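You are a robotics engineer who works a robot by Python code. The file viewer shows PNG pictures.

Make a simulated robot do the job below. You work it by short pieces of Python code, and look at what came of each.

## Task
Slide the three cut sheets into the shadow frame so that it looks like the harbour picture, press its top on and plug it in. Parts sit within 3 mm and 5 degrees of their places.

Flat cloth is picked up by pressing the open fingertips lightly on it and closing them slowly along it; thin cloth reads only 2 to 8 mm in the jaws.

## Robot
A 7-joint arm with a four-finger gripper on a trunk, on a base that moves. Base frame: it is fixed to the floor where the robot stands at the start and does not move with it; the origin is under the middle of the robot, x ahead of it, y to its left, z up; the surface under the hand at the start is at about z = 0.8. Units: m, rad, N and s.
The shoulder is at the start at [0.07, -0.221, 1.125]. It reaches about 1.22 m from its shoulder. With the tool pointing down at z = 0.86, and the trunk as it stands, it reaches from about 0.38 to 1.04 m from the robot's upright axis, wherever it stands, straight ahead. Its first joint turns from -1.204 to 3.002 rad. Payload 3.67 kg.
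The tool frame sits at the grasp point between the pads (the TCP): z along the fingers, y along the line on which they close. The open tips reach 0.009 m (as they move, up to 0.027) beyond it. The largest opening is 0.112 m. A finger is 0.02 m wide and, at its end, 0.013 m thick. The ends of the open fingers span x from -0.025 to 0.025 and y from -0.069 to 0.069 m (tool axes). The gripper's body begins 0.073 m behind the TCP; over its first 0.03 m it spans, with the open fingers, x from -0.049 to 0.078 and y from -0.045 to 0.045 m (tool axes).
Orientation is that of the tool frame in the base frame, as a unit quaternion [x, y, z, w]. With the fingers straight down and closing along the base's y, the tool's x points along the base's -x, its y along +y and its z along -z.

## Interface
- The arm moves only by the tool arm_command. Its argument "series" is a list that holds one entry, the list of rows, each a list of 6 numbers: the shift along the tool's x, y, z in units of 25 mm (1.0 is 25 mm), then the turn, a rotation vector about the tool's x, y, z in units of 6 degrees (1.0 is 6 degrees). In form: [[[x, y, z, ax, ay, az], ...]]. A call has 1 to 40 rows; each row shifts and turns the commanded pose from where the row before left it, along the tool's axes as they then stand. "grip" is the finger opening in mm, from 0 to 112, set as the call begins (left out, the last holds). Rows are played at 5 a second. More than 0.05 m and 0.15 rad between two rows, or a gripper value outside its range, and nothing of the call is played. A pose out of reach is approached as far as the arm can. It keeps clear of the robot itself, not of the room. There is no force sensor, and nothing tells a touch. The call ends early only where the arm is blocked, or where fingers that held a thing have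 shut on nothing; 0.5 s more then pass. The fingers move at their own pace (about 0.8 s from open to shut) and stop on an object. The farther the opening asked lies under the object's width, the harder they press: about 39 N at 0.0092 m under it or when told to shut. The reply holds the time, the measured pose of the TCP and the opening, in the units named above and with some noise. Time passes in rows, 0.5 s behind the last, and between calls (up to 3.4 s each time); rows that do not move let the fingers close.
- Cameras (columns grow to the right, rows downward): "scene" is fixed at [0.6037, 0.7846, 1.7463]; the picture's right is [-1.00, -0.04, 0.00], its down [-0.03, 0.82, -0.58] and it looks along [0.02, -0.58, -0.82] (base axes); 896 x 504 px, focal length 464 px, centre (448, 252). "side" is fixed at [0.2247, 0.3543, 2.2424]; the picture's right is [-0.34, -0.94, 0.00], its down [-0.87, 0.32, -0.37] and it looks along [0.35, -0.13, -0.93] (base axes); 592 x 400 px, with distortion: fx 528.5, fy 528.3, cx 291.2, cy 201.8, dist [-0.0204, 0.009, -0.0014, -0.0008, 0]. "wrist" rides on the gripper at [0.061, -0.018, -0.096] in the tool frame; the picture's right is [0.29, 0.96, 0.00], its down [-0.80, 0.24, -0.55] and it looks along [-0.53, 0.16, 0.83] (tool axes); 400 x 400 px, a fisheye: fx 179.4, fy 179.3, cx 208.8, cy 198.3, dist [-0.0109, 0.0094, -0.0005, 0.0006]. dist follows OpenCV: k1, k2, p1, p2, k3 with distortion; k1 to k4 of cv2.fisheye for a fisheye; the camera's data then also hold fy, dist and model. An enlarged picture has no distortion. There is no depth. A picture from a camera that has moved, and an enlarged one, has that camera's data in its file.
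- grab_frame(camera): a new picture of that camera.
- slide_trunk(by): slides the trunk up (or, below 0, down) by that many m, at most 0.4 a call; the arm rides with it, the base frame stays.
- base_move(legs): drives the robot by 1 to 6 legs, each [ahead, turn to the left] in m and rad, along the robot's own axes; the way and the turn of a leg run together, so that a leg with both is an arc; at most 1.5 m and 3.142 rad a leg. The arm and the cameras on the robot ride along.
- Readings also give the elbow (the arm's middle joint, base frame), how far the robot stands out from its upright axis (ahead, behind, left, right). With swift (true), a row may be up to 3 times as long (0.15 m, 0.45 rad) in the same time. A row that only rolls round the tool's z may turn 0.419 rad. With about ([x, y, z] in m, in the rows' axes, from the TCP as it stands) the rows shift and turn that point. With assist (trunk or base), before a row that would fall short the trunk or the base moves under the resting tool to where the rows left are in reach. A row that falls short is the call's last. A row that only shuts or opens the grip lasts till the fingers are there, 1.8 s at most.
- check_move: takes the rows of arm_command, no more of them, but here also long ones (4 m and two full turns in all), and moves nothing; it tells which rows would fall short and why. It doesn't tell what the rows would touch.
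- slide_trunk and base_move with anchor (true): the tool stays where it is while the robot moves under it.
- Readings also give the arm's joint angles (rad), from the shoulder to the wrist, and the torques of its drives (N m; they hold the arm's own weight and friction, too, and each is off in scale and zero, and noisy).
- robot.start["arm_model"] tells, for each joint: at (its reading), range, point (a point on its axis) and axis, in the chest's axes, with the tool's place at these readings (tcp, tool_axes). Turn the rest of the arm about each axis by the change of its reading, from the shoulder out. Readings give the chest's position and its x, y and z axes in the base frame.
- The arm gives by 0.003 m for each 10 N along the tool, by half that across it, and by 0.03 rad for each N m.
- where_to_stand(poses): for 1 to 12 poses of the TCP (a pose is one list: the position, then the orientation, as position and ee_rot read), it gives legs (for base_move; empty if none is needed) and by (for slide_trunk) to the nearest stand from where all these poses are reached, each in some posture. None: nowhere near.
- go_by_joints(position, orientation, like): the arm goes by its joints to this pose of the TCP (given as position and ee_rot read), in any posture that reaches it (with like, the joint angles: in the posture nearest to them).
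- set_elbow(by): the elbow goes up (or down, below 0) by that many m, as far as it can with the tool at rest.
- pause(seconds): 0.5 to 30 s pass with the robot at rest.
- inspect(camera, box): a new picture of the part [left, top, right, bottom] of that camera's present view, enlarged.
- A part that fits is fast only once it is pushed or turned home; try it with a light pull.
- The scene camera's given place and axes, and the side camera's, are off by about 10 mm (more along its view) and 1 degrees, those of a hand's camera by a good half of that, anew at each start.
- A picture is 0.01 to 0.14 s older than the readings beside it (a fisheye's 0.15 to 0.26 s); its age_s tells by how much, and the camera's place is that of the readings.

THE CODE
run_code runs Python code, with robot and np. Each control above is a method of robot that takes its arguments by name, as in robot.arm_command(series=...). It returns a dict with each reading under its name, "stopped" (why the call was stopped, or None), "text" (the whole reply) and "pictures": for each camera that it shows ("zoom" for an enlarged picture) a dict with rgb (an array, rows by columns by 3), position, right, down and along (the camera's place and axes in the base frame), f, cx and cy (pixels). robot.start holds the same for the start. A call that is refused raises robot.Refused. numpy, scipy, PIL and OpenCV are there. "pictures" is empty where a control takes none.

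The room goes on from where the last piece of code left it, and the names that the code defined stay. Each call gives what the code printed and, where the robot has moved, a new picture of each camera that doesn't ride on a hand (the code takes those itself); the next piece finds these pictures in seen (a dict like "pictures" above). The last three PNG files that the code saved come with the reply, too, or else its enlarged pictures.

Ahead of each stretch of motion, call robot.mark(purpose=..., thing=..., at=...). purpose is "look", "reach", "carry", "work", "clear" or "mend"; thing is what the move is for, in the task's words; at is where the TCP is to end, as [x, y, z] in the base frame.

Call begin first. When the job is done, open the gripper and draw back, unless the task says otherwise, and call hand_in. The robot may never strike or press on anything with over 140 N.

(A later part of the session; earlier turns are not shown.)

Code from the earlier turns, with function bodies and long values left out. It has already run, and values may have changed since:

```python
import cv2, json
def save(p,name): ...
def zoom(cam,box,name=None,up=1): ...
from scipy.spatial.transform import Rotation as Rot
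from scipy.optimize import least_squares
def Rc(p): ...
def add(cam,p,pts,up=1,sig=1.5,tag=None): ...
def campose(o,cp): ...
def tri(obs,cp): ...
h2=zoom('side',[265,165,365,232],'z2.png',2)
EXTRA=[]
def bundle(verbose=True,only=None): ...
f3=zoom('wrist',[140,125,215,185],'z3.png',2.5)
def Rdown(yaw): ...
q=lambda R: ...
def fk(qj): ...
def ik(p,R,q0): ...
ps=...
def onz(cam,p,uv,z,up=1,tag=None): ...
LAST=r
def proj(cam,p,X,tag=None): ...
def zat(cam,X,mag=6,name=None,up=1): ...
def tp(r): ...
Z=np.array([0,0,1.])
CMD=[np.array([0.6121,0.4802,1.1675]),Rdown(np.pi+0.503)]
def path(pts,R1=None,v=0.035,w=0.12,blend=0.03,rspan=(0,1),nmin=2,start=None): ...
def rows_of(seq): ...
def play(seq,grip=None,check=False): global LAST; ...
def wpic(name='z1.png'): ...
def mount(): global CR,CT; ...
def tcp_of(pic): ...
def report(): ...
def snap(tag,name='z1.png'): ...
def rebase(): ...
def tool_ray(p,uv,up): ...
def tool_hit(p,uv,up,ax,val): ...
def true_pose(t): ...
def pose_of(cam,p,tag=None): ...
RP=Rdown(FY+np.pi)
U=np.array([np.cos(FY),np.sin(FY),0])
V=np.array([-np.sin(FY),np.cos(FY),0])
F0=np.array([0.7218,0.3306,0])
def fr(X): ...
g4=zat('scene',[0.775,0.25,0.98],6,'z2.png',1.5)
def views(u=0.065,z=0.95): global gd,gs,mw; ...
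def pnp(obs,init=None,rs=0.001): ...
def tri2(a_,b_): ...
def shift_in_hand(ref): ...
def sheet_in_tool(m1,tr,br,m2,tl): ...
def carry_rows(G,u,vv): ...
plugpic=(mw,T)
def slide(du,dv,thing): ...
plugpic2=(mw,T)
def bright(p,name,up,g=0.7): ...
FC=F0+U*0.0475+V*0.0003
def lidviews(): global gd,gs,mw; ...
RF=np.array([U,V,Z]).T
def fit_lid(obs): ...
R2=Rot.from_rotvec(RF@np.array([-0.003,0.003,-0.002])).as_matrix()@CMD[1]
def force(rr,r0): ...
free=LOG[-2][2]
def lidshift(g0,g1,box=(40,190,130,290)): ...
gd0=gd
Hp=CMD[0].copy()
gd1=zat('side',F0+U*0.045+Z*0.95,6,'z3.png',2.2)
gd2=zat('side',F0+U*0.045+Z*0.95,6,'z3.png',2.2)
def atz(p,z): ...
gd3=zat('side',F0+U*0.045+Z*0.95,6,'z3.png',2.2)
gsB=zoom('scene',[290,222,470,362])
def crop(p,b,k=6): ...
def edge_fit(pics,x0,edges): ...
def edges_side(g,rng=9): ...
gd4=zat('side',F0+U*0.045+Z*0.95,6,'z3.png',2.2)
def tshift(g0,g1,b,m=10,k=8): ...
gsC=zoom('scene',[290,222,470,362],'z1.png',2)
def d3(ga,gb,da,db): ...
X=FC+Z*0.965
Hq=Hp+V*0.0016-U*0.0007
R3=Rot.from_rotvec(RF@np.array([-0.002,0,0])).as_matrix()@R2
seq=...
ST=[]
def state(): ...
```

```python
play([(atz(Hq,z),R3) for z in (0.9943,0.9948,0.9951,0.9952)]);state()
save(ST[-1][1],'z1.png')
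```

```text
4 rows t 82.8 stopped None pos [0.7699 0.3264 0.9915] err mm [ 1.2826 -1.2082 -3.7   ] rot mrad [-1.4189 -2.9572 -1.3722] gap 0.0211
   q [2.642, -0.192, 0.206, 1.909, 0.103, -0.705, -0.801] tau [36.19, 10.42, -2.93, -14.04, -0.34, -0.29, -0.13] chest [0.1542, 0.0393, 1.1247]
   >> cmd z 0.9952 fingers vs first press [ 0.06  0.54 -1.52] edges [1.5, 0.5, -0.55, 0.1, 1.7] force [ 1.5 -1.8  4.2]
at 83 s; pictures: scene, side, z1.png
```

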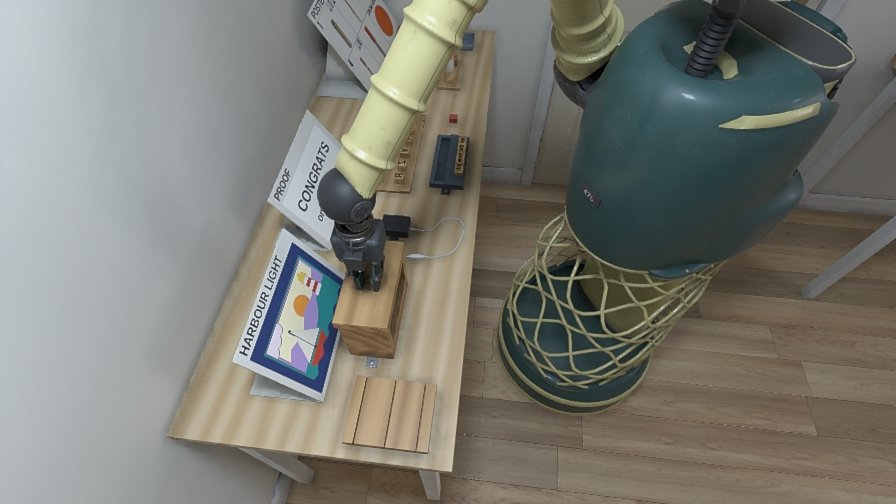

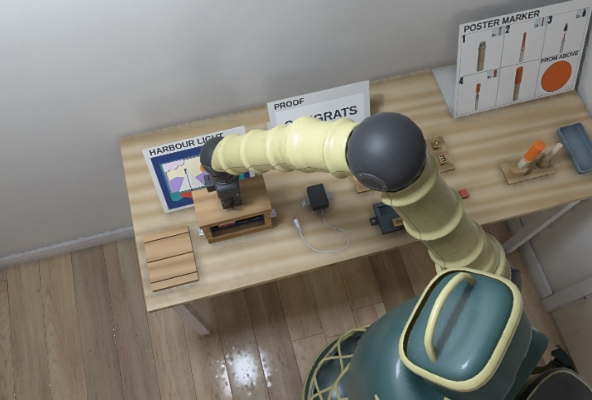

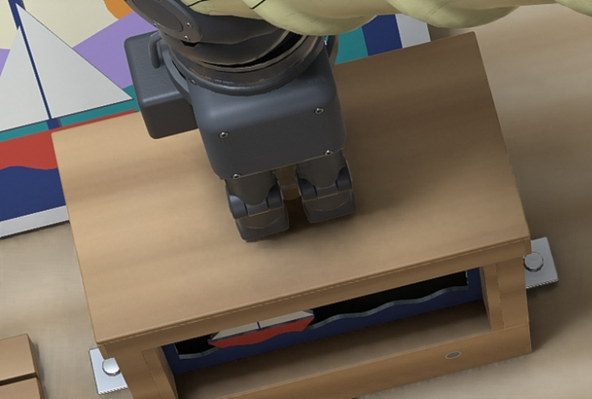

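```python
za=0.8062
def plug_from(cam,pic,c4,tip,up,tag=None):
    Q=[onz(cam,pic,uv,za,up,tag) for uv in c4];f_=(Q[0]+Q[1])/2;b_=(Q[2]+Q[3])/2;t=onz(cam,pic,tip,za,up,tag)
    c,R=pose_of(cam,pic,tag);ax=(f_-b_)/np.linalg.norm(f_-b_);d=f_-c;d-=ax*(d@ax);d/=np.linalg.norm(d)
    print(cam,'front',f_,'back',b_,'len',np.linalg.norm(f_-b_).round(4),'yaw',np.degrees(np.arctan2(ax[1],ax[0])).round(2),'dia',(np.linalg.norm(np.cross(Q[0]-Q[1],ax))*abs(d[2])).round(4),'pin',((t-f_)@ax).round(4))
plug_from('scene',g4,[(1027,478),(1029,526),(1123,477),(1126,525)],(994,505),1.5)
plug_from('side',h2,[(335,658),(385,640),(376,750),(424,730)],(345,617),2)
plug_from('wrist',plugpic2[0],[(603,24),(577,138),(756,63),(725,173)],(531,73),2.5,plugpic2[1])
plug_from('wrist',plugpic[0],[(733,74),(702,185),(882,112),(847,218)],(659,119),2.5,plugpic[1])
plug_from('wrist',f3,[(781,517),(834,528),(802,395),(861,406)],(799,556),2.5,'w0')
# the box and body of the hand, from the scene and side pictures at the w7 pose
gA=zoom('scene',[320,205,410,300],'z1.png',2);gB=zat('side',CMD[0]+Z*0.1,6,'z2.png',2.5)
gC=zoom('scene',[385,245,445,300],'z3.png',1.5)
```

```text
scene front [0.7148 0.1676 0.8062] back [0.689  0.1666 0.8062] len 0.0258 yaw 2.24 dia 0.0129 pin 0.0091
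side front [0.7148 0.1665 0.8062] back [0.6893 0.1654 0.8062] len 0.0255 yaw 2.45 dia 0.013 pin 0.0091
wrist front [0.7145 0.1666 0.8062] back [0.6887 0.1655 0.8062] len 0.0258 yaw 2.39 dia 0.0125 pin 0.0098
wrist front [0.7144 0.1671 0.8062] back [0.6888 0.166  0.8062] len 0.0257 yaw 2.51 dia 0.0126 pin 0.0099
wrist front [0.716  0.1671 0.8062] back [0.6889 0.1651 0.8062] len 0.0272 yaw 4.24 dia 0.0118 pin 0.0079
at 83 s; pictures: z1.png, z2.png, z3.png
```

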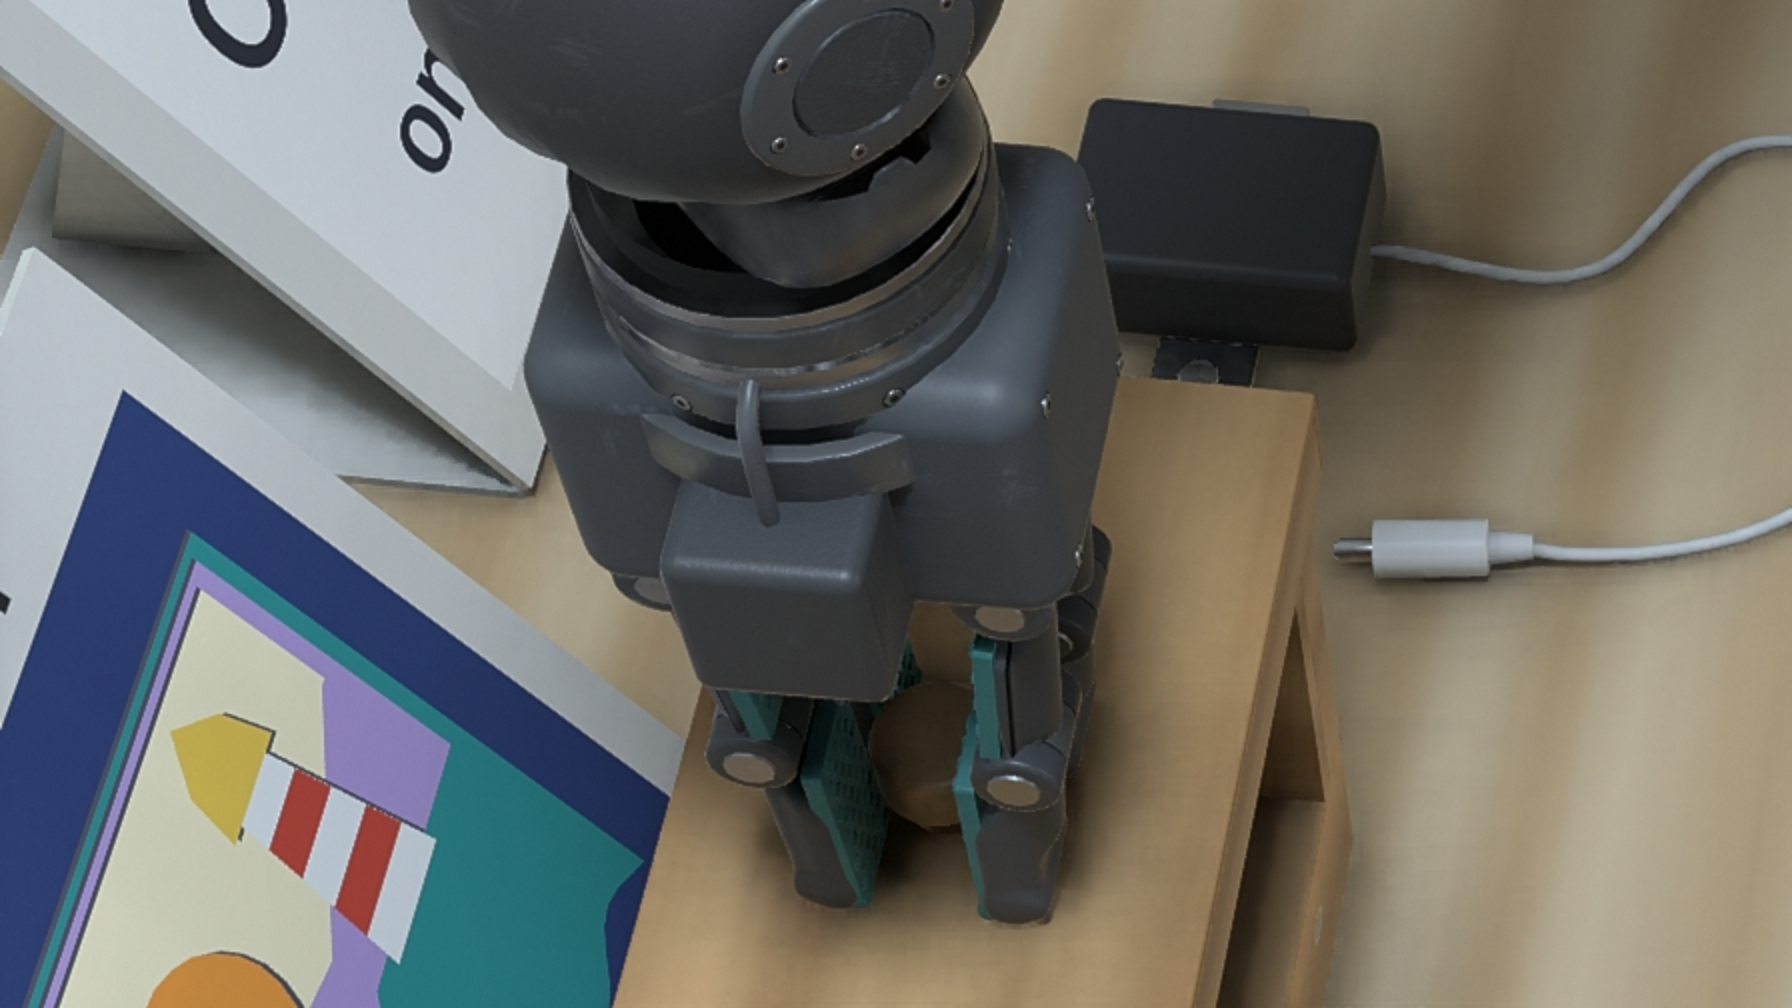

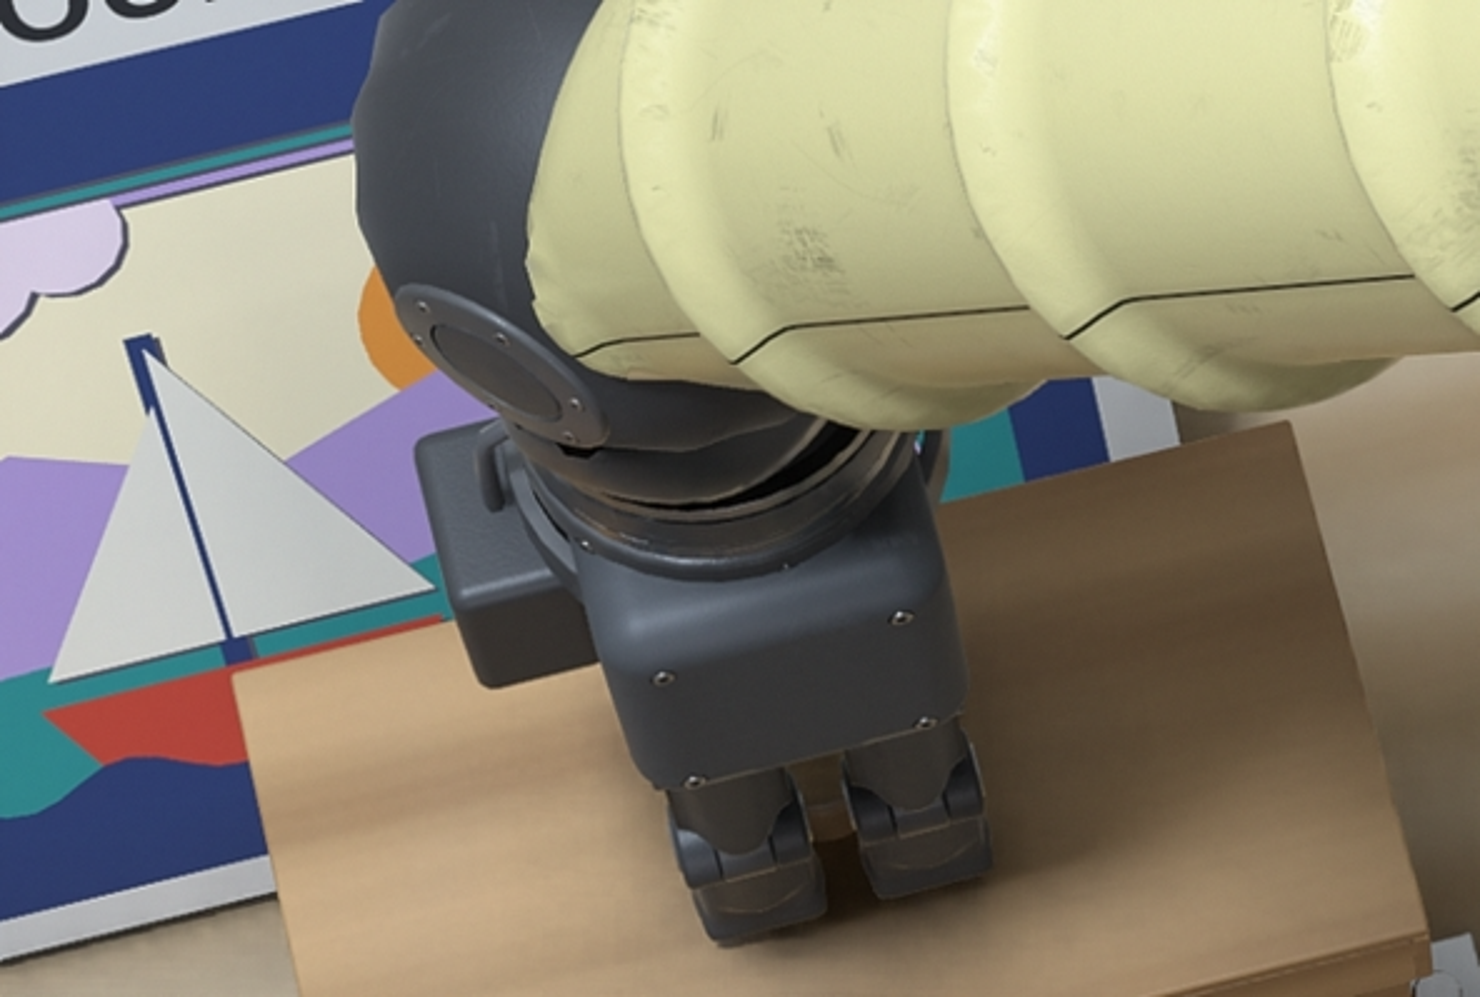

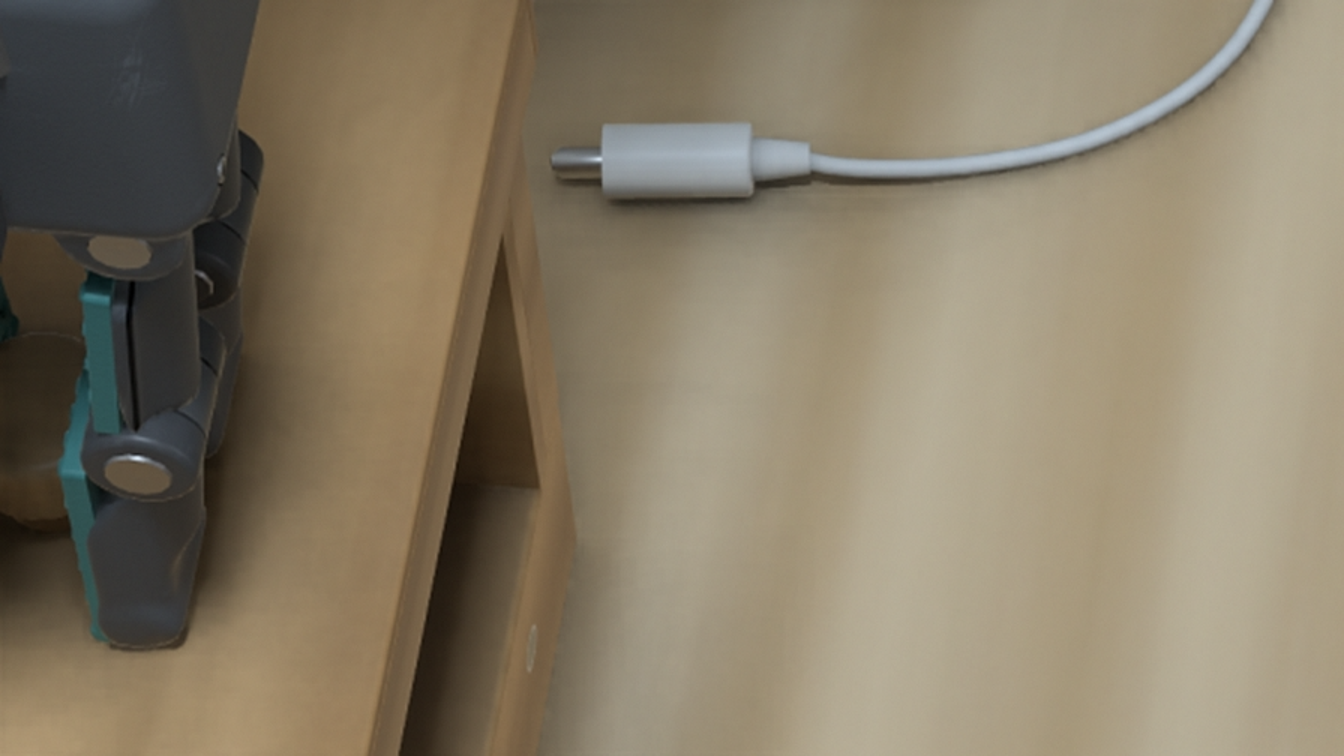

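```python
Tn=(np.array([0.7695,0.3266,0.9922]),tp(LAST)[1])
def tool_from(cam,pic,uv,up,ax,val):
    c,R=pose_of(cam,pic);d=R@np.array([(uv[0]/up-pic['cx'])/pic['f'],(uv[1]/up-pic['cy'])/pic['f'],1]);c=Tn[1].T@(c-Tn[0]);d=Tn[1].T@d;return ((c+d*(val-c[ax])/d[ax])*1000).round(1)
for uv in [(702,687),(893,700),(665,568),(860,582)]: print('box',tool_from('scene',gA,uv,2,0,-0.049))
print('tri',Tn[1].T@(tri2(('scene',gA,(893,700),2),('side',gB,(485,688),2.5))-Tn[0])*1000,Tn[1].T@(tri2(('scene',gA,(858,578),2),('side',gB,(463,597),2.5))-Tn[0])*1000)
print('body',tool_from('side',gB,(612,690),2.5,1,0.036),tool_from('side',gB,(962,650),2.5,1,0.036))
def boxpts(lo_,hi_,n=12): return np.stack(np.meshgrid(*[np.linspace(a_,b_,n) for a_,b_ in zip(lo_,hi_)]),-1).reshape(-1,3)
HAND={'box':boxpts([-.049,-.018,-.13],[-.025,.018,-.078]),'body':boxpts([-.028,-.045,-.14],[.028,.045,-.068]),'collar':boxpts([-.04,-.036,-.19],[.04,.036,-.125]),'fingers':boxpts([-.0255,-.034,-.07],[.0255,.034,.026])}
OBST={'lid':([-.0035,-.097,.941],[.1,.097,.964]),'wall':([.0006,-.093,.8],[.096,-.074,.946]),'base':([.0006,-.093,.8],[.096,.093,.8445])}
SOCK=np.array([0.0006,-0.0544,0.8269])
PF=np.array([-0.030,0,0.019])   # the plug's shoulder in the tool frame
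def Rroll(phi): return Rot.from_rotvec(U*phi).as_matrix()@RP
for phi in (0,30,35,40,45,50):
    R=RF.T@Rroll(np.radians(phi));out={}
    for hn,Hn in HAND.items():
        X=(Hn-PF)@R.T+SOCK
        out[hn]=min((round(float(np.min(np.linalg.norm(np.maximum(0,np.maximum(np.array(l)-X,X-np.array(h))),axis=1))*1000),1),on) for on,(l,h) in OBST.items())
    print(phi,R[:,2].round(2),out)
PY=np.radians(2.4);Rg=Rdown(PY+np.pi);PL=np.array([0.7146,0.1669,0.8062]);Gp=PL-Rg@PF;print('grasp TCP',Gp)
ch=np.array(LAST['chest axes']).T;cpz=np.array(LAST['chest position']);qj=np.array(LAST['joint angles'])
qj,e=ik(ch.T@(Gp-cpz),ch.T@Rg,qj);print(qj,e)
for k in np.linspace(0.125,1,8):
    R=Rroll(np.radians(45*k));X=PL+(F0+RF@(SOCK-[0.02,0,0])-PL)*k
    qj,e=ik(ch.T@(X-R@PF-cpz),ch.T@R,qj);print(qj,round(e,4))
```

```text
box [-49.  -14.5 -85.1]
box [-49.   16.4 -86.1]
box [ -49.   -13.8 -119.6]
box [ -49.    16.5 -120.2]
tri [-48.2541  15.6355 -85.2432] [ -46.7472   14.8148 -118.257 ]
body [ -27.5   36.  -118.1] [ 27.4  36.  -99.9]
0 [ 0.  0. -1.] {'box': (0.0, 'lid'), 'body': (0.0, 'lid'), 'collar': (6.9, 'lid'), 'fingers': (4.5, 'base')}
30 [-0.    0.5  -0.87] {'box': (0.0, 'wall'), 'body': (0.0, 'lid'), 'collar': (4.5, 'lid'), 'fingers': (4.5, 'base')}
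35 [-0.    0.57 -0.82] {'box': (2.3, 'wall'), 'body': (0.0, 'lid'), 'collar': (10.6, 'lid'), 'fingers': (4.5, 'base')}
40 [ 0.    0.64 -0.77] {'box': (10.0, 'wall'), 'body': (0.0, 'lid'), 'collar': (22.4, 'lid'), 'fingers': (4.5, 'base')}
45 [ 0.    0.71 -0.71] {'box': (17.3, 'wall'), 'body': (2.0, 'wall'), 'collar': (33.8, 'lid'), 'fingers': (4.5, 'base')}
50 [-0.    0.77 -0.64] {'box': (24.1, 'wall'), 'body': (2.0, 'wall'), 'collar': (44.6, 'lid'), 'fingers': (4.5, 'base')}
grasp TCP [0.6846 0.1656 0.8252]
[ 2.5051 -0.247   0.0556  2.3181  0.7924 -0.2314 -0.1241] 3.8564174398797424e-05
[ 2.5014 -0.1266  0.1137  2.3337  0.8616 -0.1373 -0.0951] 0.0
[ 2.4809  0.0318  0.1838  2.3533  0.836  -0.0156 -0.1271] 0.0
[ 2.4454  0.1874  0.2555  2.3712  0.7815  0.1007 -0.1409] 0.0
[ 2.3964  0.33    0.3272  2.3868  0.7068  0.2029 -0.1421] 0.0
[ 2.3349  0.4563  0.3997  2.3997  0.6193  0.2887 -0.1366] 0.0
[ 2.2613  0.5663  0.4747  2.4096  0.5228  0.3588 -0.1272] 0.0
[ 2.1753  0.6605  0.5539  2.4158  0.4183  0.4143 -0.1142] 0.0
[ 2.0773  0.7389  0.6383  2.418   0.3056  0.4564 -0.0961] 0.0
at 83 s; pictures: none, as the robot has not moved
```

```python
PF=np.array([-0.033,0,0.019]);Gp=PL-Rg@PF;RI=Rroll(np.radians(45))
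SW=F0+RF@SOCK
pre=SW-U*0.020-RI@PF;ins=SW-RI@PF
print(Gp,pre,ins)
seq=[(atz(Hq,1.03),R3),(atz(Gp,1.02),Rg),(Gp,Rg),(Gp+Z*0.02-U*0.04,Rg),(pre,RI),(ins,RI),(ins-RI[:,2]*0.04-U*0.03,RI)]
print(robot.check_move(series=[rows_of(seq)])['text'])
print(LAST['text'])
```

```text
[0.6816 0.1655 0.8252] [0.6637 0.2676 0.8403] [0.6836 0.2658 0.8403]
every row is in reach
time_s: 82.8
position: [0.7699, 0.3264, 0.9915]
ee_rot: [-0.681, 0.732, 0.001, 0.0]
finger_gap: 0.0211
joint angles: [2.642, -0.192, 0.206, 1.909, 0.103, -0.705, -0.801]
joint torques: [36.19, 10.42, -2.93, -14.04, -0.34, -0.29, -0.13]
elbow: [0.5095, 0.1054, 1.5561]
joints allow a turn about the tool's z of: [0.175, -3.142]
trunk travel left (down, up): [-0.573, 0.267]
robot x, y, heading: [0.1542, 0.039, 0.506]
stands out: [0.741, 0.28, 0.3, 0.3]
chest position: [0.1542, 0.0393, 1.1247]
chest axes: [[0.876, 0.4823, -0.0005], [-0.4823, 0.876, 0.0001], [0.0005, 0.0001, 1.0]]
at 83 s; pictures: scene, side
```

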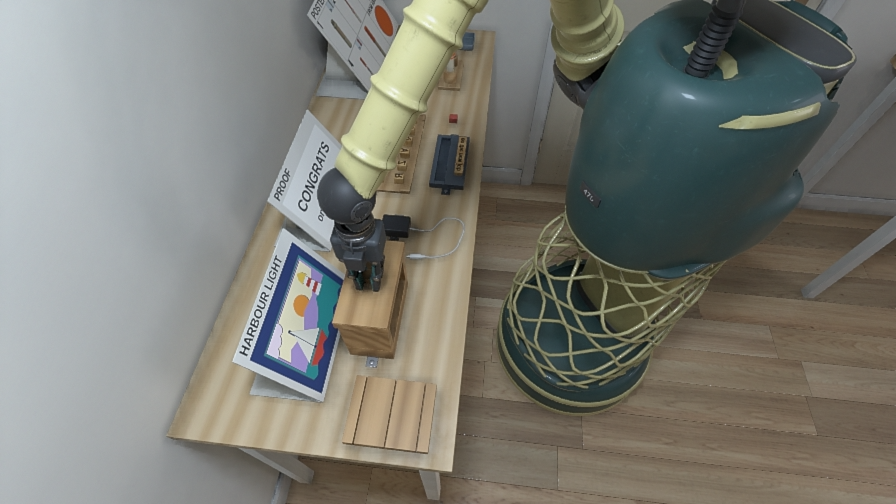

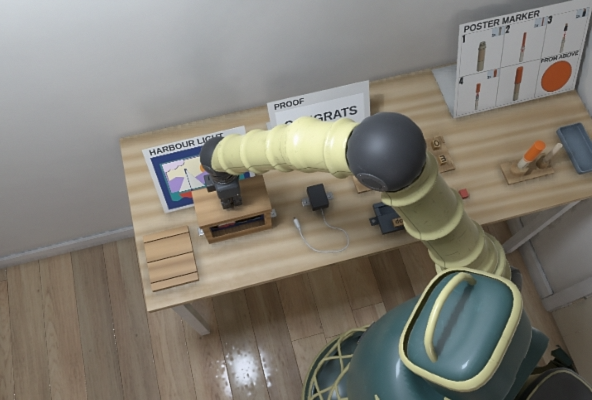

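```python
play([(atz(Hq,0.993),R3)])
up=atz(Hq,1.028)
robot.mark(purpose='clear',thing='top of the shadow frame',at=[float(x) for x in up])
play([(CMD[0],CMD[1])]*3+path([up],v=0.02),grip=40)
b_=zat('side',F0+U*0.045+Z*0.95,6);print('lid edges',edges_side(b_))
robot.mark(purpose='reach',thing='plug',at=[float(x) for x in Gp])
seq=path([atz(Gp,1.02),Gp+Z*0.024],Rg,v=0.04,w=0.14,blend=0.045,rspan=(0,0.85));seq+=[(Gp+Z*0.0223,Rg),(Gp+Z*0.022,Rg)]
r=play(seq,grip=28,check=True)
w=snap('w8')
g2=zat('scene',PL+Z*0.01,6,'z2.png',1.5)
m2=zoom('wrist',[170,145,255,230],'z3.png',3)
```

```text
1 rows t 83.2 stopped None pos [0.7699 0.3264 0.9915] err mm [ 1.2826 -1.2082 -1.5   ] rot mrad [-1.4189 -2.9572 -1.3722] gap 0.0211
   q [2.641, -0.192, 0.206, 1.908, 0.103, -0.707, -0.801] tau [32.27, 10.21, -1.88, -11.78, -0.22, 0.37, -0.06] chest [0.1536, 0.039, 1.1249]
5 rows t 85.1 stopped None pos [0.7693 0.3271 1.026 ] err mm [ 0.6826 -0.5082 -2.    ] rot mrad [-1.4189 -2.9572 -1.3722] gap 0.0394
   q [2.686, -0.182, 0.213, 1.892, 0.096, -0.766, -0.794] tau [32.74, 9.48, -1.38, -12.58, -0.01, -0.04, -0.04] chest [0.1538, 0.0391, 1.1251]
lid edges [1.5, 0.5, -0.4, 0.1, 1.75]
17 rows t 88.8 stopped None pos [0.6822 0.1637 0.8445] err mm [ 0.5711 -1.8181 -2.7   ] rot mrad [0.     0.     0.1059] gap 0.0276
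   q [2.548, -0.208, 0.077, 2.33, 0.583, -0.236, 0.073] tau [30.36, 6.38, -2.23, -5.16, -0.15, -0.11, -0.1] chest [0.1533, 0.0389, 1.125]
w8 cam-derived minus cmd [-1.8447 -1.4275 -2.553 ] [ 0.6935 -0.1944 -0.022 ]
at 89 s; pictures: scene, side, z1.png, z2.png, z3.png
```

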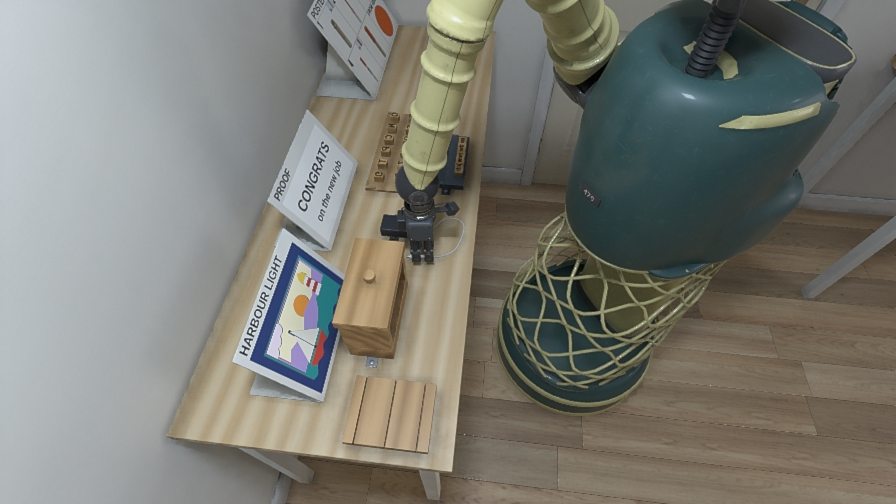

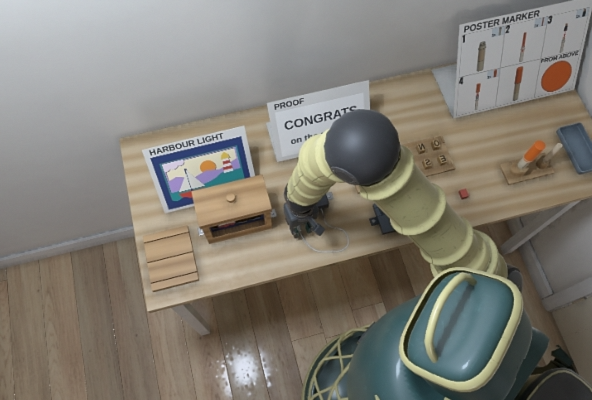

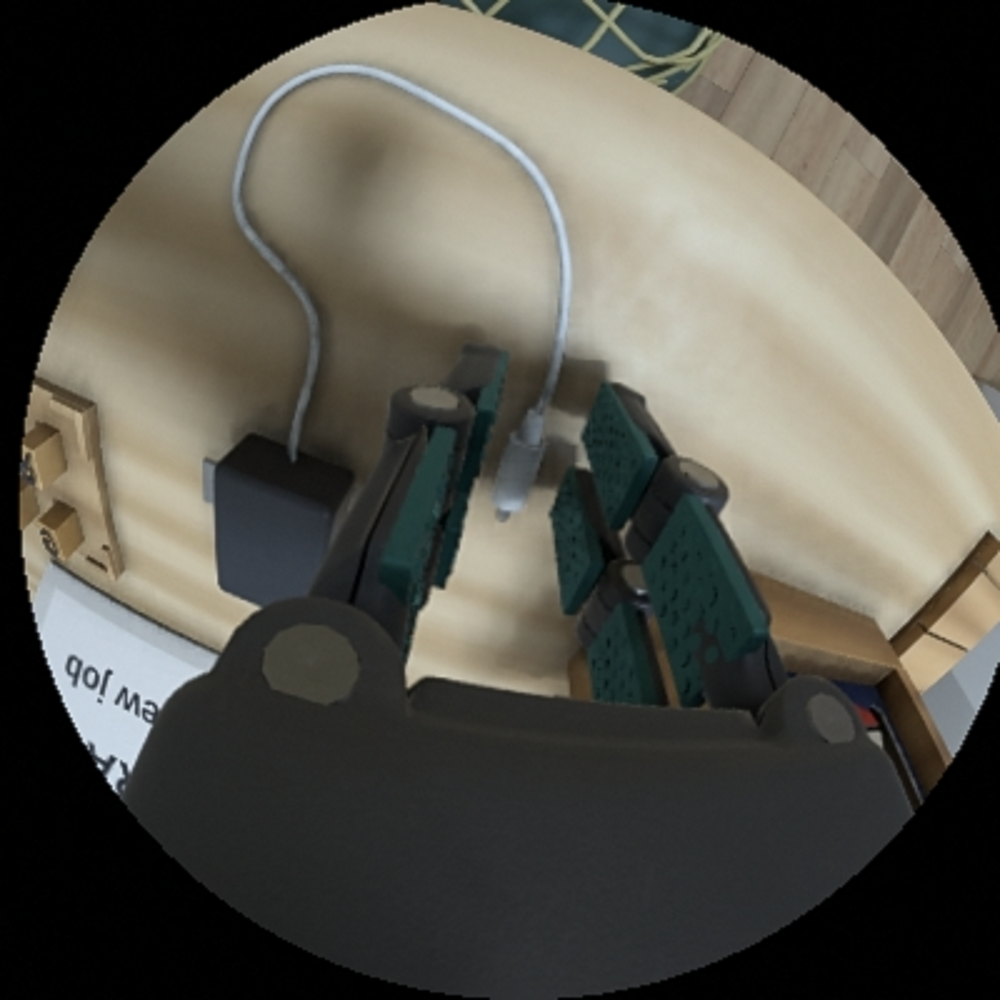

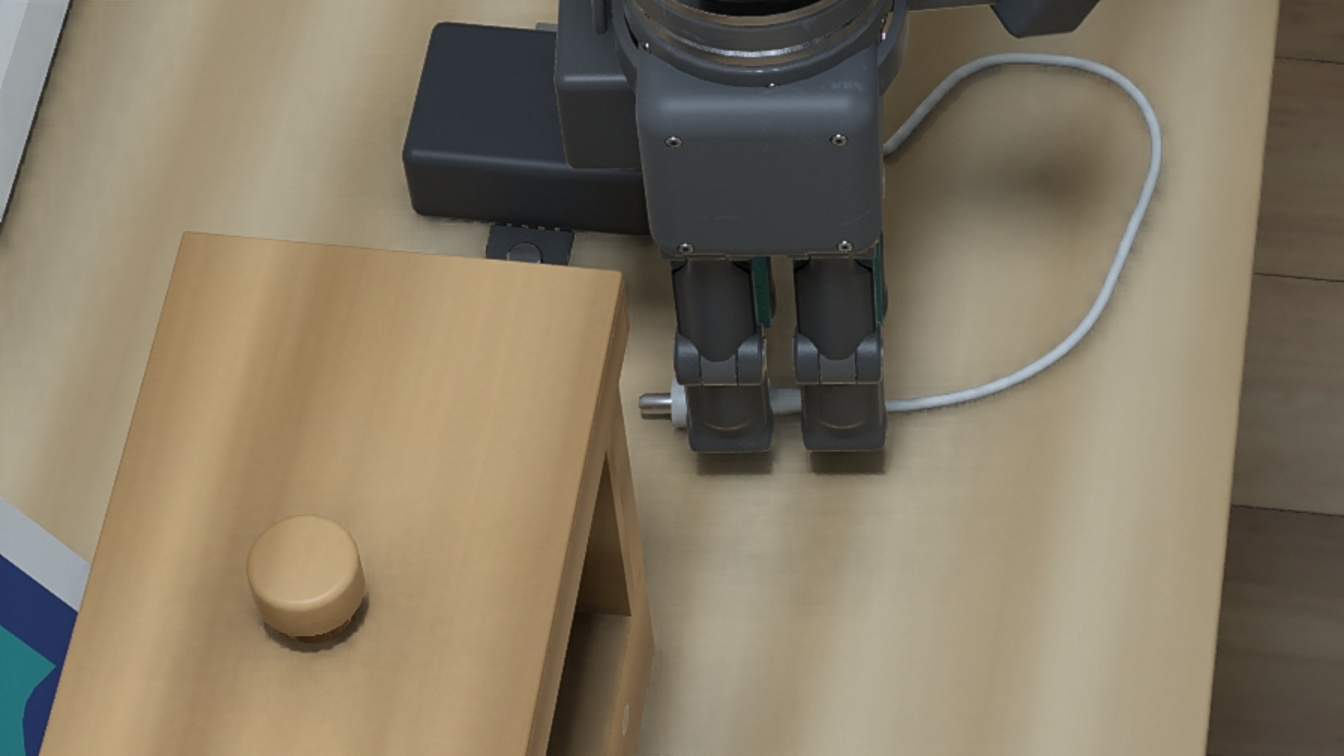

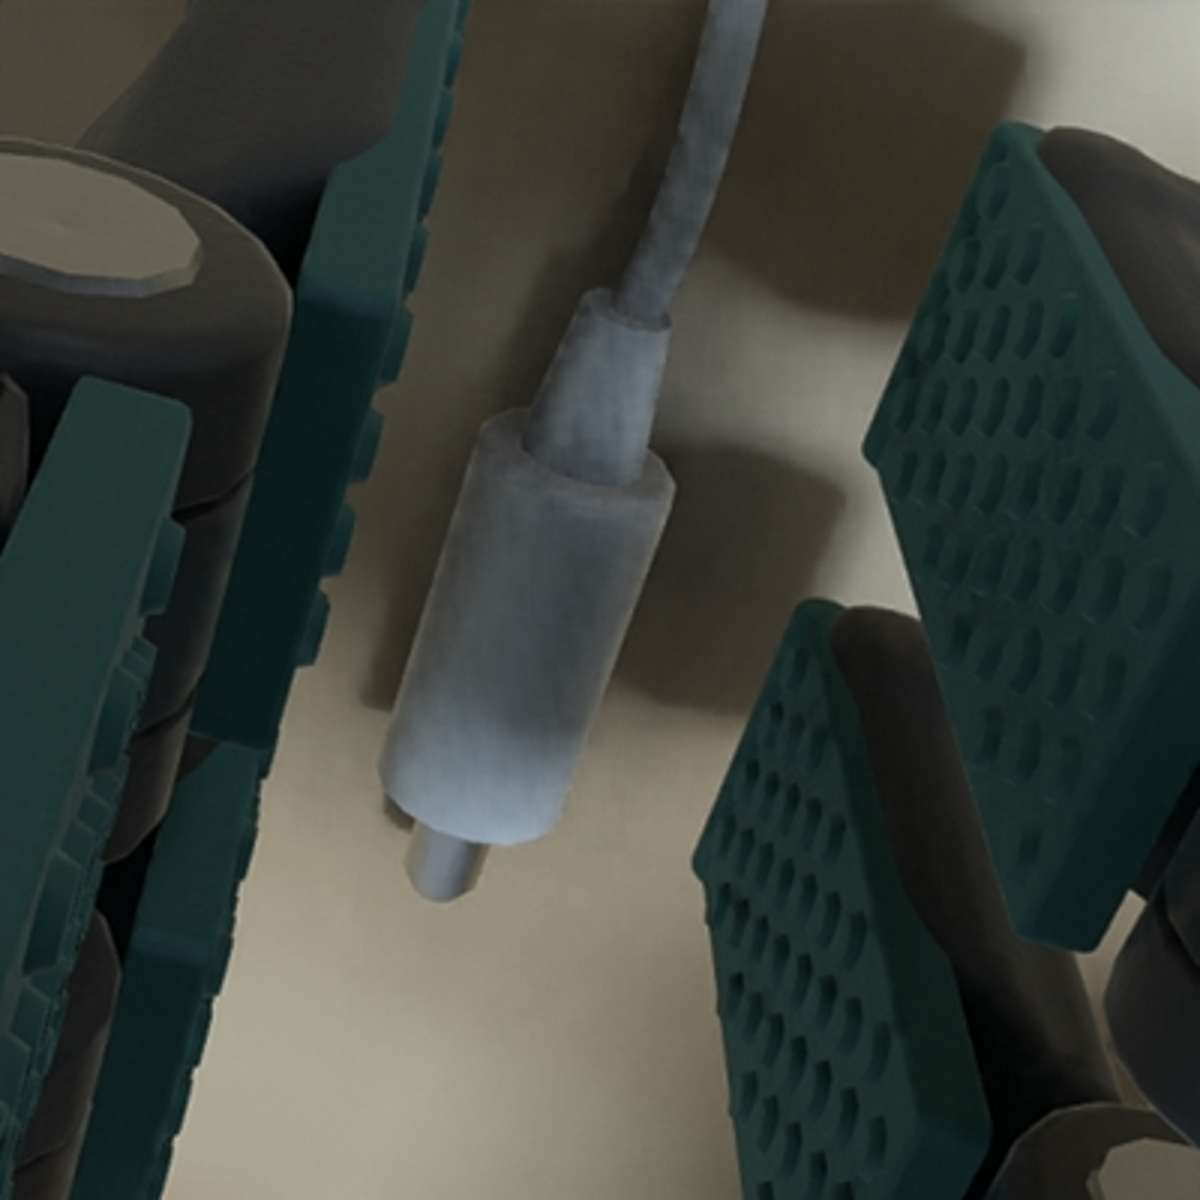

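```python
add('scene',g2,dict(T_scC=(673,142),T_scD=(839,140),T_scA=(685,248),T_scB=(845,246)),1.5,0.8,tag='w8')
add('wrist',m2,dict(plgF=(471,793),plgB=(579,455)),3,1.5,tag='w8')
add('scene',g4,dict(plgF=(1028,502),plgB=(1124.5,501)),1.5,1.0)
add('side',h2,dict(plgF=(360,649),plgB=(400,740)),2,1.0)
add('scene',gC,dict(sock=(532,648)),1.5,1.2)
add('side',gd0,dict(sock=(996,780)),2.2,0.6)
add('scene',g2,dict(sock=(626,720)),1.5,1.2)
EXTRA.append(lambda P:[((P['sock']-P['bFR'])@U-((P['bFL']-P['bFR'])@U)*0.2+0.0002)/0.0002])
rebase();cp,dp,P=bundle(only=lambda n:n.startswith(('plg','sock','bF','T_sc')))
T=true_pose('w8');print(T[0],CMD[0],'plug in tool',T[1].T@(P['plgF']-T[0])*1000,T[1].T@(P['plgB']-T[0])*1000,'sock',fr(P['sock']),fr(P['bFR']),fr(P['bFL']))
```

```text
scene [-0.0019 -0.0006  0.0072 -0.0235  0.0074  0.012 ] [0.0008 0.001  0.0011 0.0009 0.0009 0.0009]
side [-0.0021  0.005  -0.0048  0.0088  0.     -0.0004] [0.0012 0.0014 0.0013 0.0009 0.0008 0.0008]
wrist [-0.0041  0.0001  0.0008  0.0005 -0.002  -0.0002] [0.0002 0.0004 0.0006 0.0012 0.0012 0.001 ]
w0 [ 0.0008  0.     -0.0002  0.0001  0.0001  0.0001]
w1 [ 0.0002  0.0006  0.0005  0.0002 -0.0003 -0.    ]
w2 [-0.0009  0.0001 -0.     -0.0002  0.0008  0.0001]
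w3 [-0.     -0.0004  0.     -0.0002 -0.0004  0.0002]
w4 [ 0. -0.  0. -0.  0. -0.]
w5 [ 0.0001  0.0003  0.      0.0001 -0.      0.0001]
w6 [-0.0005 -0.0002 -0.0002 -0.0001 -0.001   0.0003]
w7 [-0.0006 -0.0002 -0.0002 -0.0002 -0.0001  0.0001]
w8 [ 0.0017 -0.0001  0.0002  0.0003  0.0006 -0.0002]
T_scA [-0.0191  0.0409 -0.0867] [0.0001 0.0003 0.0009]
T_scB [ 0.0191  0.0409 -0.0867] [0.0001 0.0003 0.0009]
T_scC [-0.0191  0.0409 -0.1287] [0.0001 0.0003 0.0009]
T_scD [ 0.019   0.0409 -0.1287] [0.0001 0.0003 0.0009]
bFL [0.7303 0.4232 0.7997] [0.0004 0.0004 0.001 ]
bFR [0.7142 0.2389 0.7998] [0.0004 0.0004 0.001 ]
plgB [0.6893 0.1652 0.8041] [0.0005 0.0004 0.0011]
plgF [0.715  0.1666 0.8051] [0.0005 0.0004 0.0011]
sock [0.7172 0.2764 0.8269] [0.0004 0.0004 0.001 ]
[0.6827 0.1638 0.8447] [0.6816 0.1655 0.8472] plug in tool [-32.4113   1.4464  39.6075] [-6.603   1.1249 40.6143] sock [  0.1415 -54.3994 826.8787] [  0.4126 -92.0418 799.754 ] [  0.4496  92.9438 799.7409]
at 89 s; pictures: none, as the robot has not moved
```

```python
freeP=LAST
G=CMD[0]+np.array([-0.0007,0.0013,-0.0185])
seq=path([G],v=0.008);r=play(seq);print('force',force(LAST,freeP))
G2=G-Z*0.0007
r=play([(G,Rg),(G2,Rg),(G2,Rg),(G2,Rg)],grip=0);print('force',force(LAST,freeP))
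g2=zat('scene',PL+Z*0.01,6,'z2.png',1.5)
m2=zoom('wrist',[170,145,255,230]);bright(m2,'z3.png',3,0.7);plug_in_hand0=m2
```

```text
4 rows t 90.1 stopped None pos [0.6807 0.1665 0.8278] err mm [-0.2289 -0.3181 -0.9   ] rot mrad [0.     0.     0.1059] gap 0.0276
   q [2.51, -0.199, 0.087, 2.325, 0.586, -0.197, 0.072] tau [31.0, 7.11, -2.53, -4.43, -0.15, -0.16, -0.12] chest [0.1533, 0.039, 1.125]
force [-0.3595 -1.1911  1.8457]
4 rows t 91.2 stopped None pos [0.6821 0.1658 0.8278] err mm [ 1.1711 -1.0181 -0.2   ] rot mrad [-0.0419  1.9991  0.1059] gap 0.0129
   q [2.508, -0.199, 0.087, 2.323, 0.586, -0.197, 0.072] tau [31.61, 6.54, -2.17, -4.49, -0.03, -0.2, -0.07] chest [0.1534, 0.0389, 1.125]
force [-0.7523 -0.5458  2.8481]
at 91 s; pictures: scene, side, z2.png, z3.png
```

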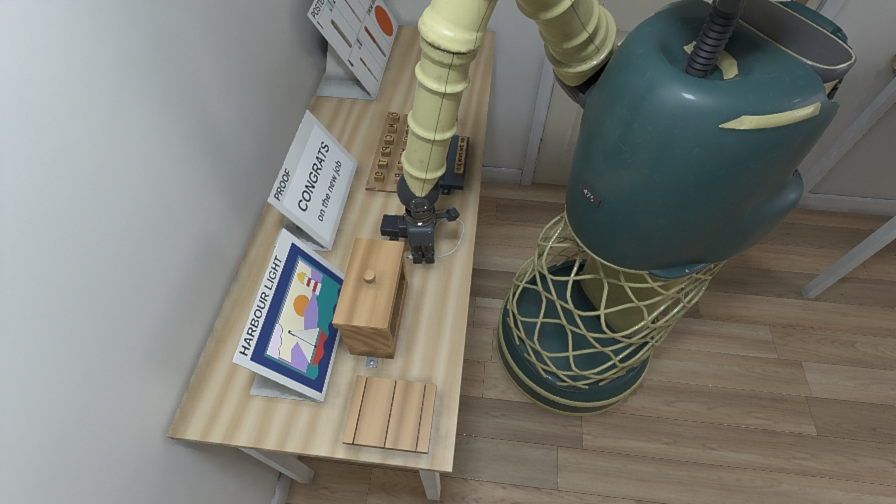

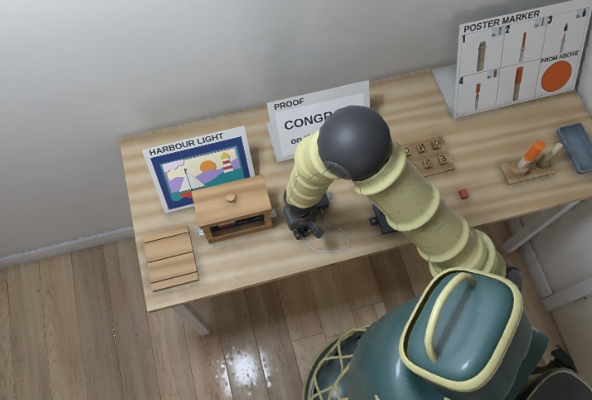

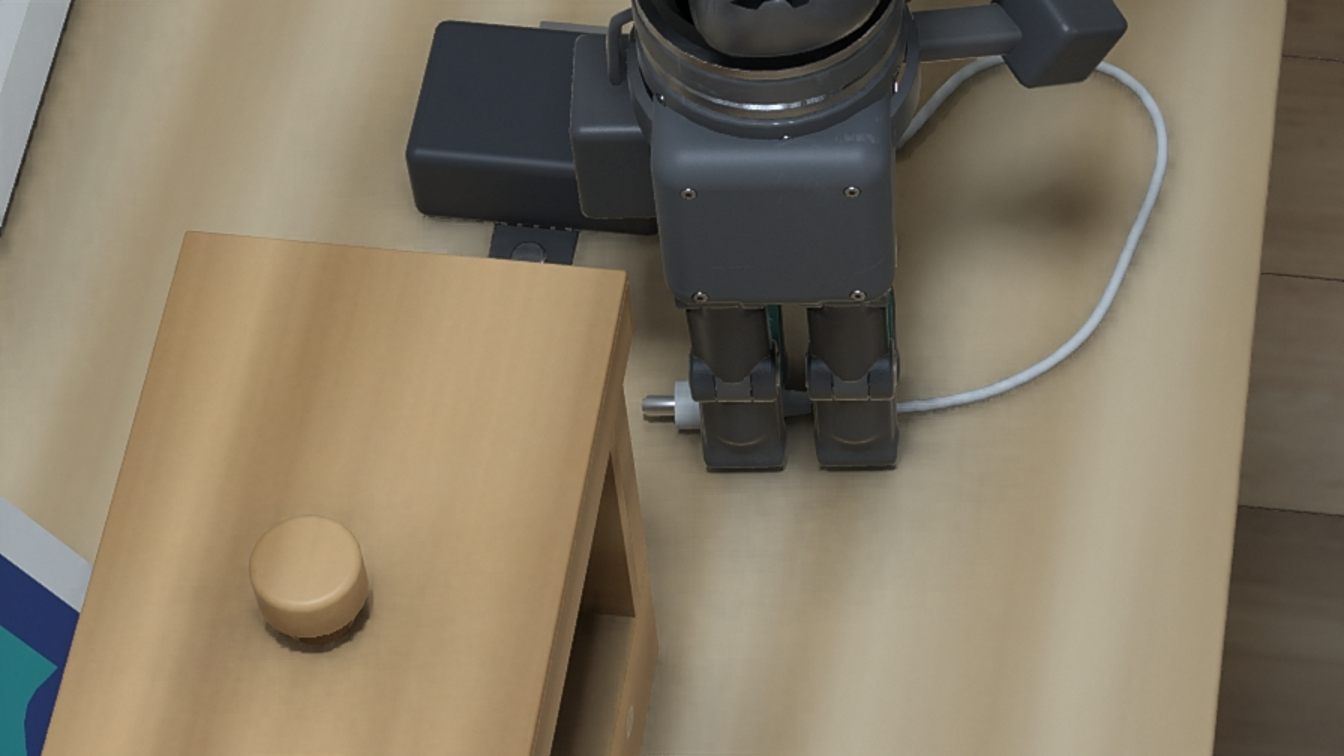

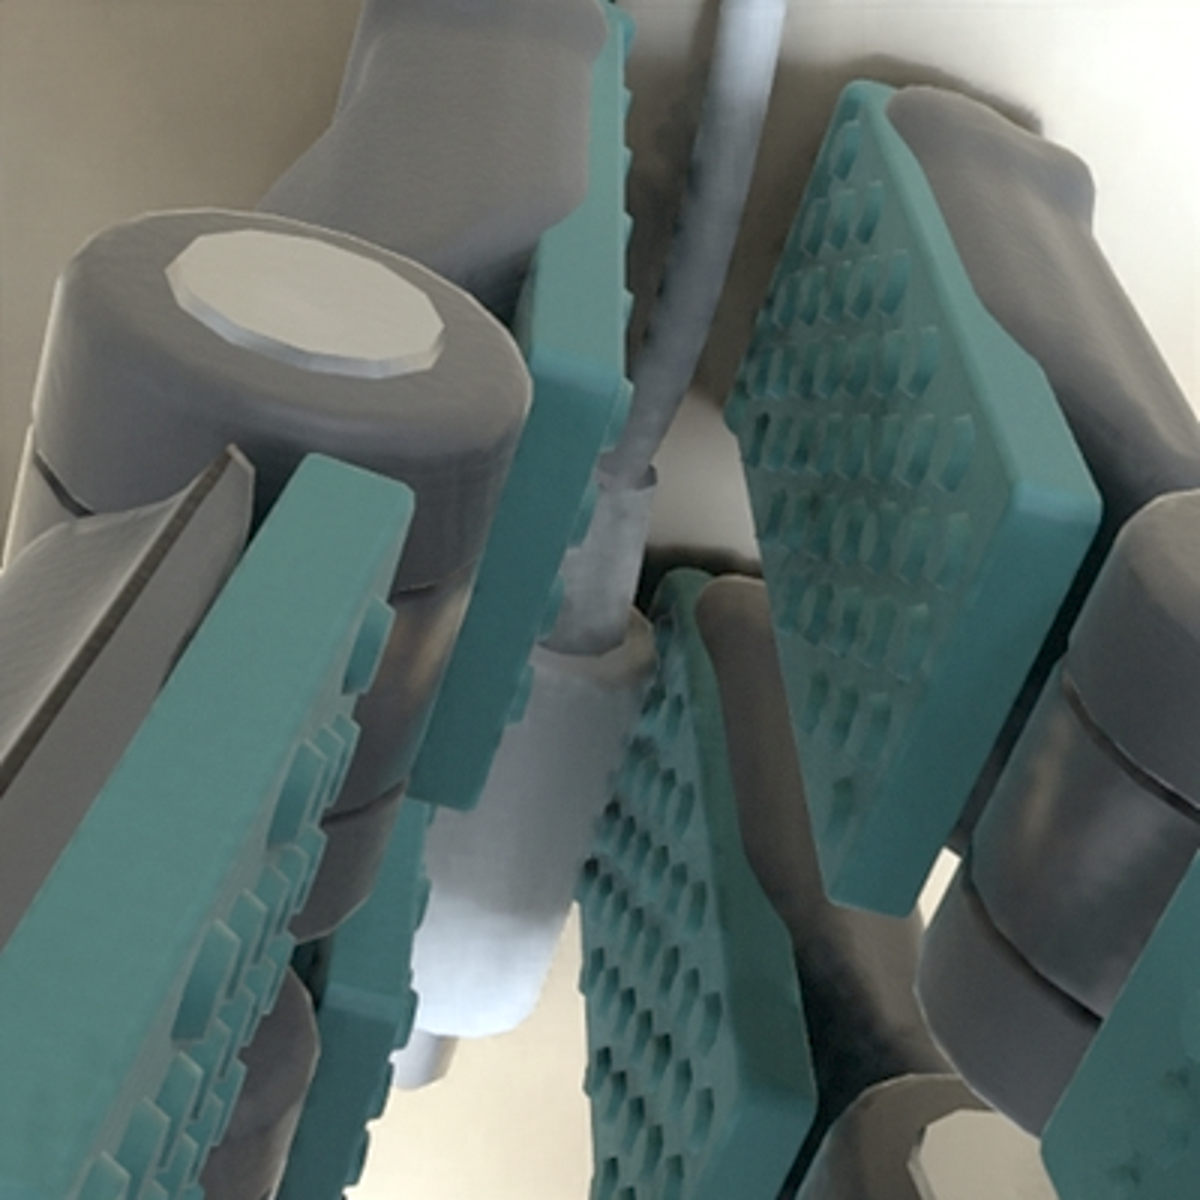

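```python
def hand_fit(obs,R,p0):
    def f(x):
        Rr=Rot.from_rotvec(x[3:]).as_matrix()@R;r=[]
        for cam,pic,pts,up in obs:
            for n,uv in pts.items(): r+=list((proj(cam,pic,p0+x[:3]+Rr@P[n])[0]-np.array(uv)/up)/0.7)
        return np.r_[r,x[:3]/0.0006,x[3:]/0.001]
    x=least_squares(f,np.zeros(6),x_scale=0.001).x;return p0+x[:3],Rot.from_rotvec(x[3:]).as_matrix()@R
Tg=hand_fit([('scene',g2,dict(T_scC=(688,194),T_scD=(852,191),T_scA=(700,298),T_scB=(857,296)),1.5)],tcp_of(m2)[1],(tcp_of(m2)[0]+tp(LAST)[0])/2)
pf=onz('scene',g2,(676,405),0.8062,1.5);print(Tg[0],tcp_of(m2)[0],pf,Tg[1].T@(pf-Tg[0])*1000)
print('relief end in tool',tool_hit(m2,(612,468),3,1,0)*1000)
PF=Tg[1].T@(pf-Tg[0]);PF[1]=0
SW=P['sock']+U*0.0003
p_start=CMD[0]+CMD[1]@PF
ins=SW-RI@PF
robot.mark(purpose='carry',thing='plug',at=[float(x) for x in ins])
goal=SW-U*0.016
pseq=[(p_start+Z*0.002,Rg),(p_start+Z*0.006-U*0.001,Rg)]
mid=p_start-U*0.032+V*0.02;mid[2]=0.827
pseq+=path([mid,SW-U*0.026,goal-U*0.001],RI,v=0.018,w=0.085,blend=[0.02,0.009],rspan=(0.08,0.9),start=pseq[-1])
pseq+=[(goal-U*0.0002,RI),(goal,RI)]
r=play([(p-R@PF,R) for p,R in pseq],check=True)
if r['stopped']: CMD[0],CMD[1]=tp(r)
def plugviews():
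    global ps,pd_,pw
    ps=zoom('scene',[370,262,450,322],'z1.png',1.5)
    pd_=zoom('side',[232,216,286,252],'z2.png',2)
    pw=zoom('wrist',[170,145,255,230]);bright(pw,'z3.png',3,0.7)
    T=tcp_of(pw);T2=tp(LAST)
    print('shoulder by readings',fr(T[0]+T[1]@PF).round(1),fr(T2[0]+T2[1]@PF).round(1),'rot',RF.T@Rot.from_matrix(T[1]@RI.T).as_rotvec()*1000,RF.T@Rot.from_matrix(T2[1]@RI.T).as_rotvec()*1000,'socket',fr(SW).round(1))
plugviews()
```

```text
[0.6811 0.1665 0.8275] [0.6776 0.1664 0.8275] [0.7149 0.1683 0.8062] [-33.8617   0.3614  21.2017]
relief end in tool [ 2.3389  0.     21.2455]
18 rows t 94.9 stopped None pos [0.6671 0.2654 0.8389] err mm [ 0.58   -0.38   -2.9706] rot mrad [-0.5433  1.0754  1.071 ] gap 0.0129
   q [2.105, 0.714, 0.599, 2.419, 0.237, 0.443, -0.012] tau [31.76, -7.02, 13.28, 0.92, -0.68, -0.21, -0.15] chest [0.1534, 0.0388, 1.1256]
shoulder by readings [-18.6 -55.  824.2] [-15.  -54.7 823.9] rot [-0.6936  2.0227  0.7473] [-0.635  1.024  1.071] socket [  0.4 -54.4 826.9]
at 95 s; pictures: scene, side, z1.png, z2.png, z3.png
```

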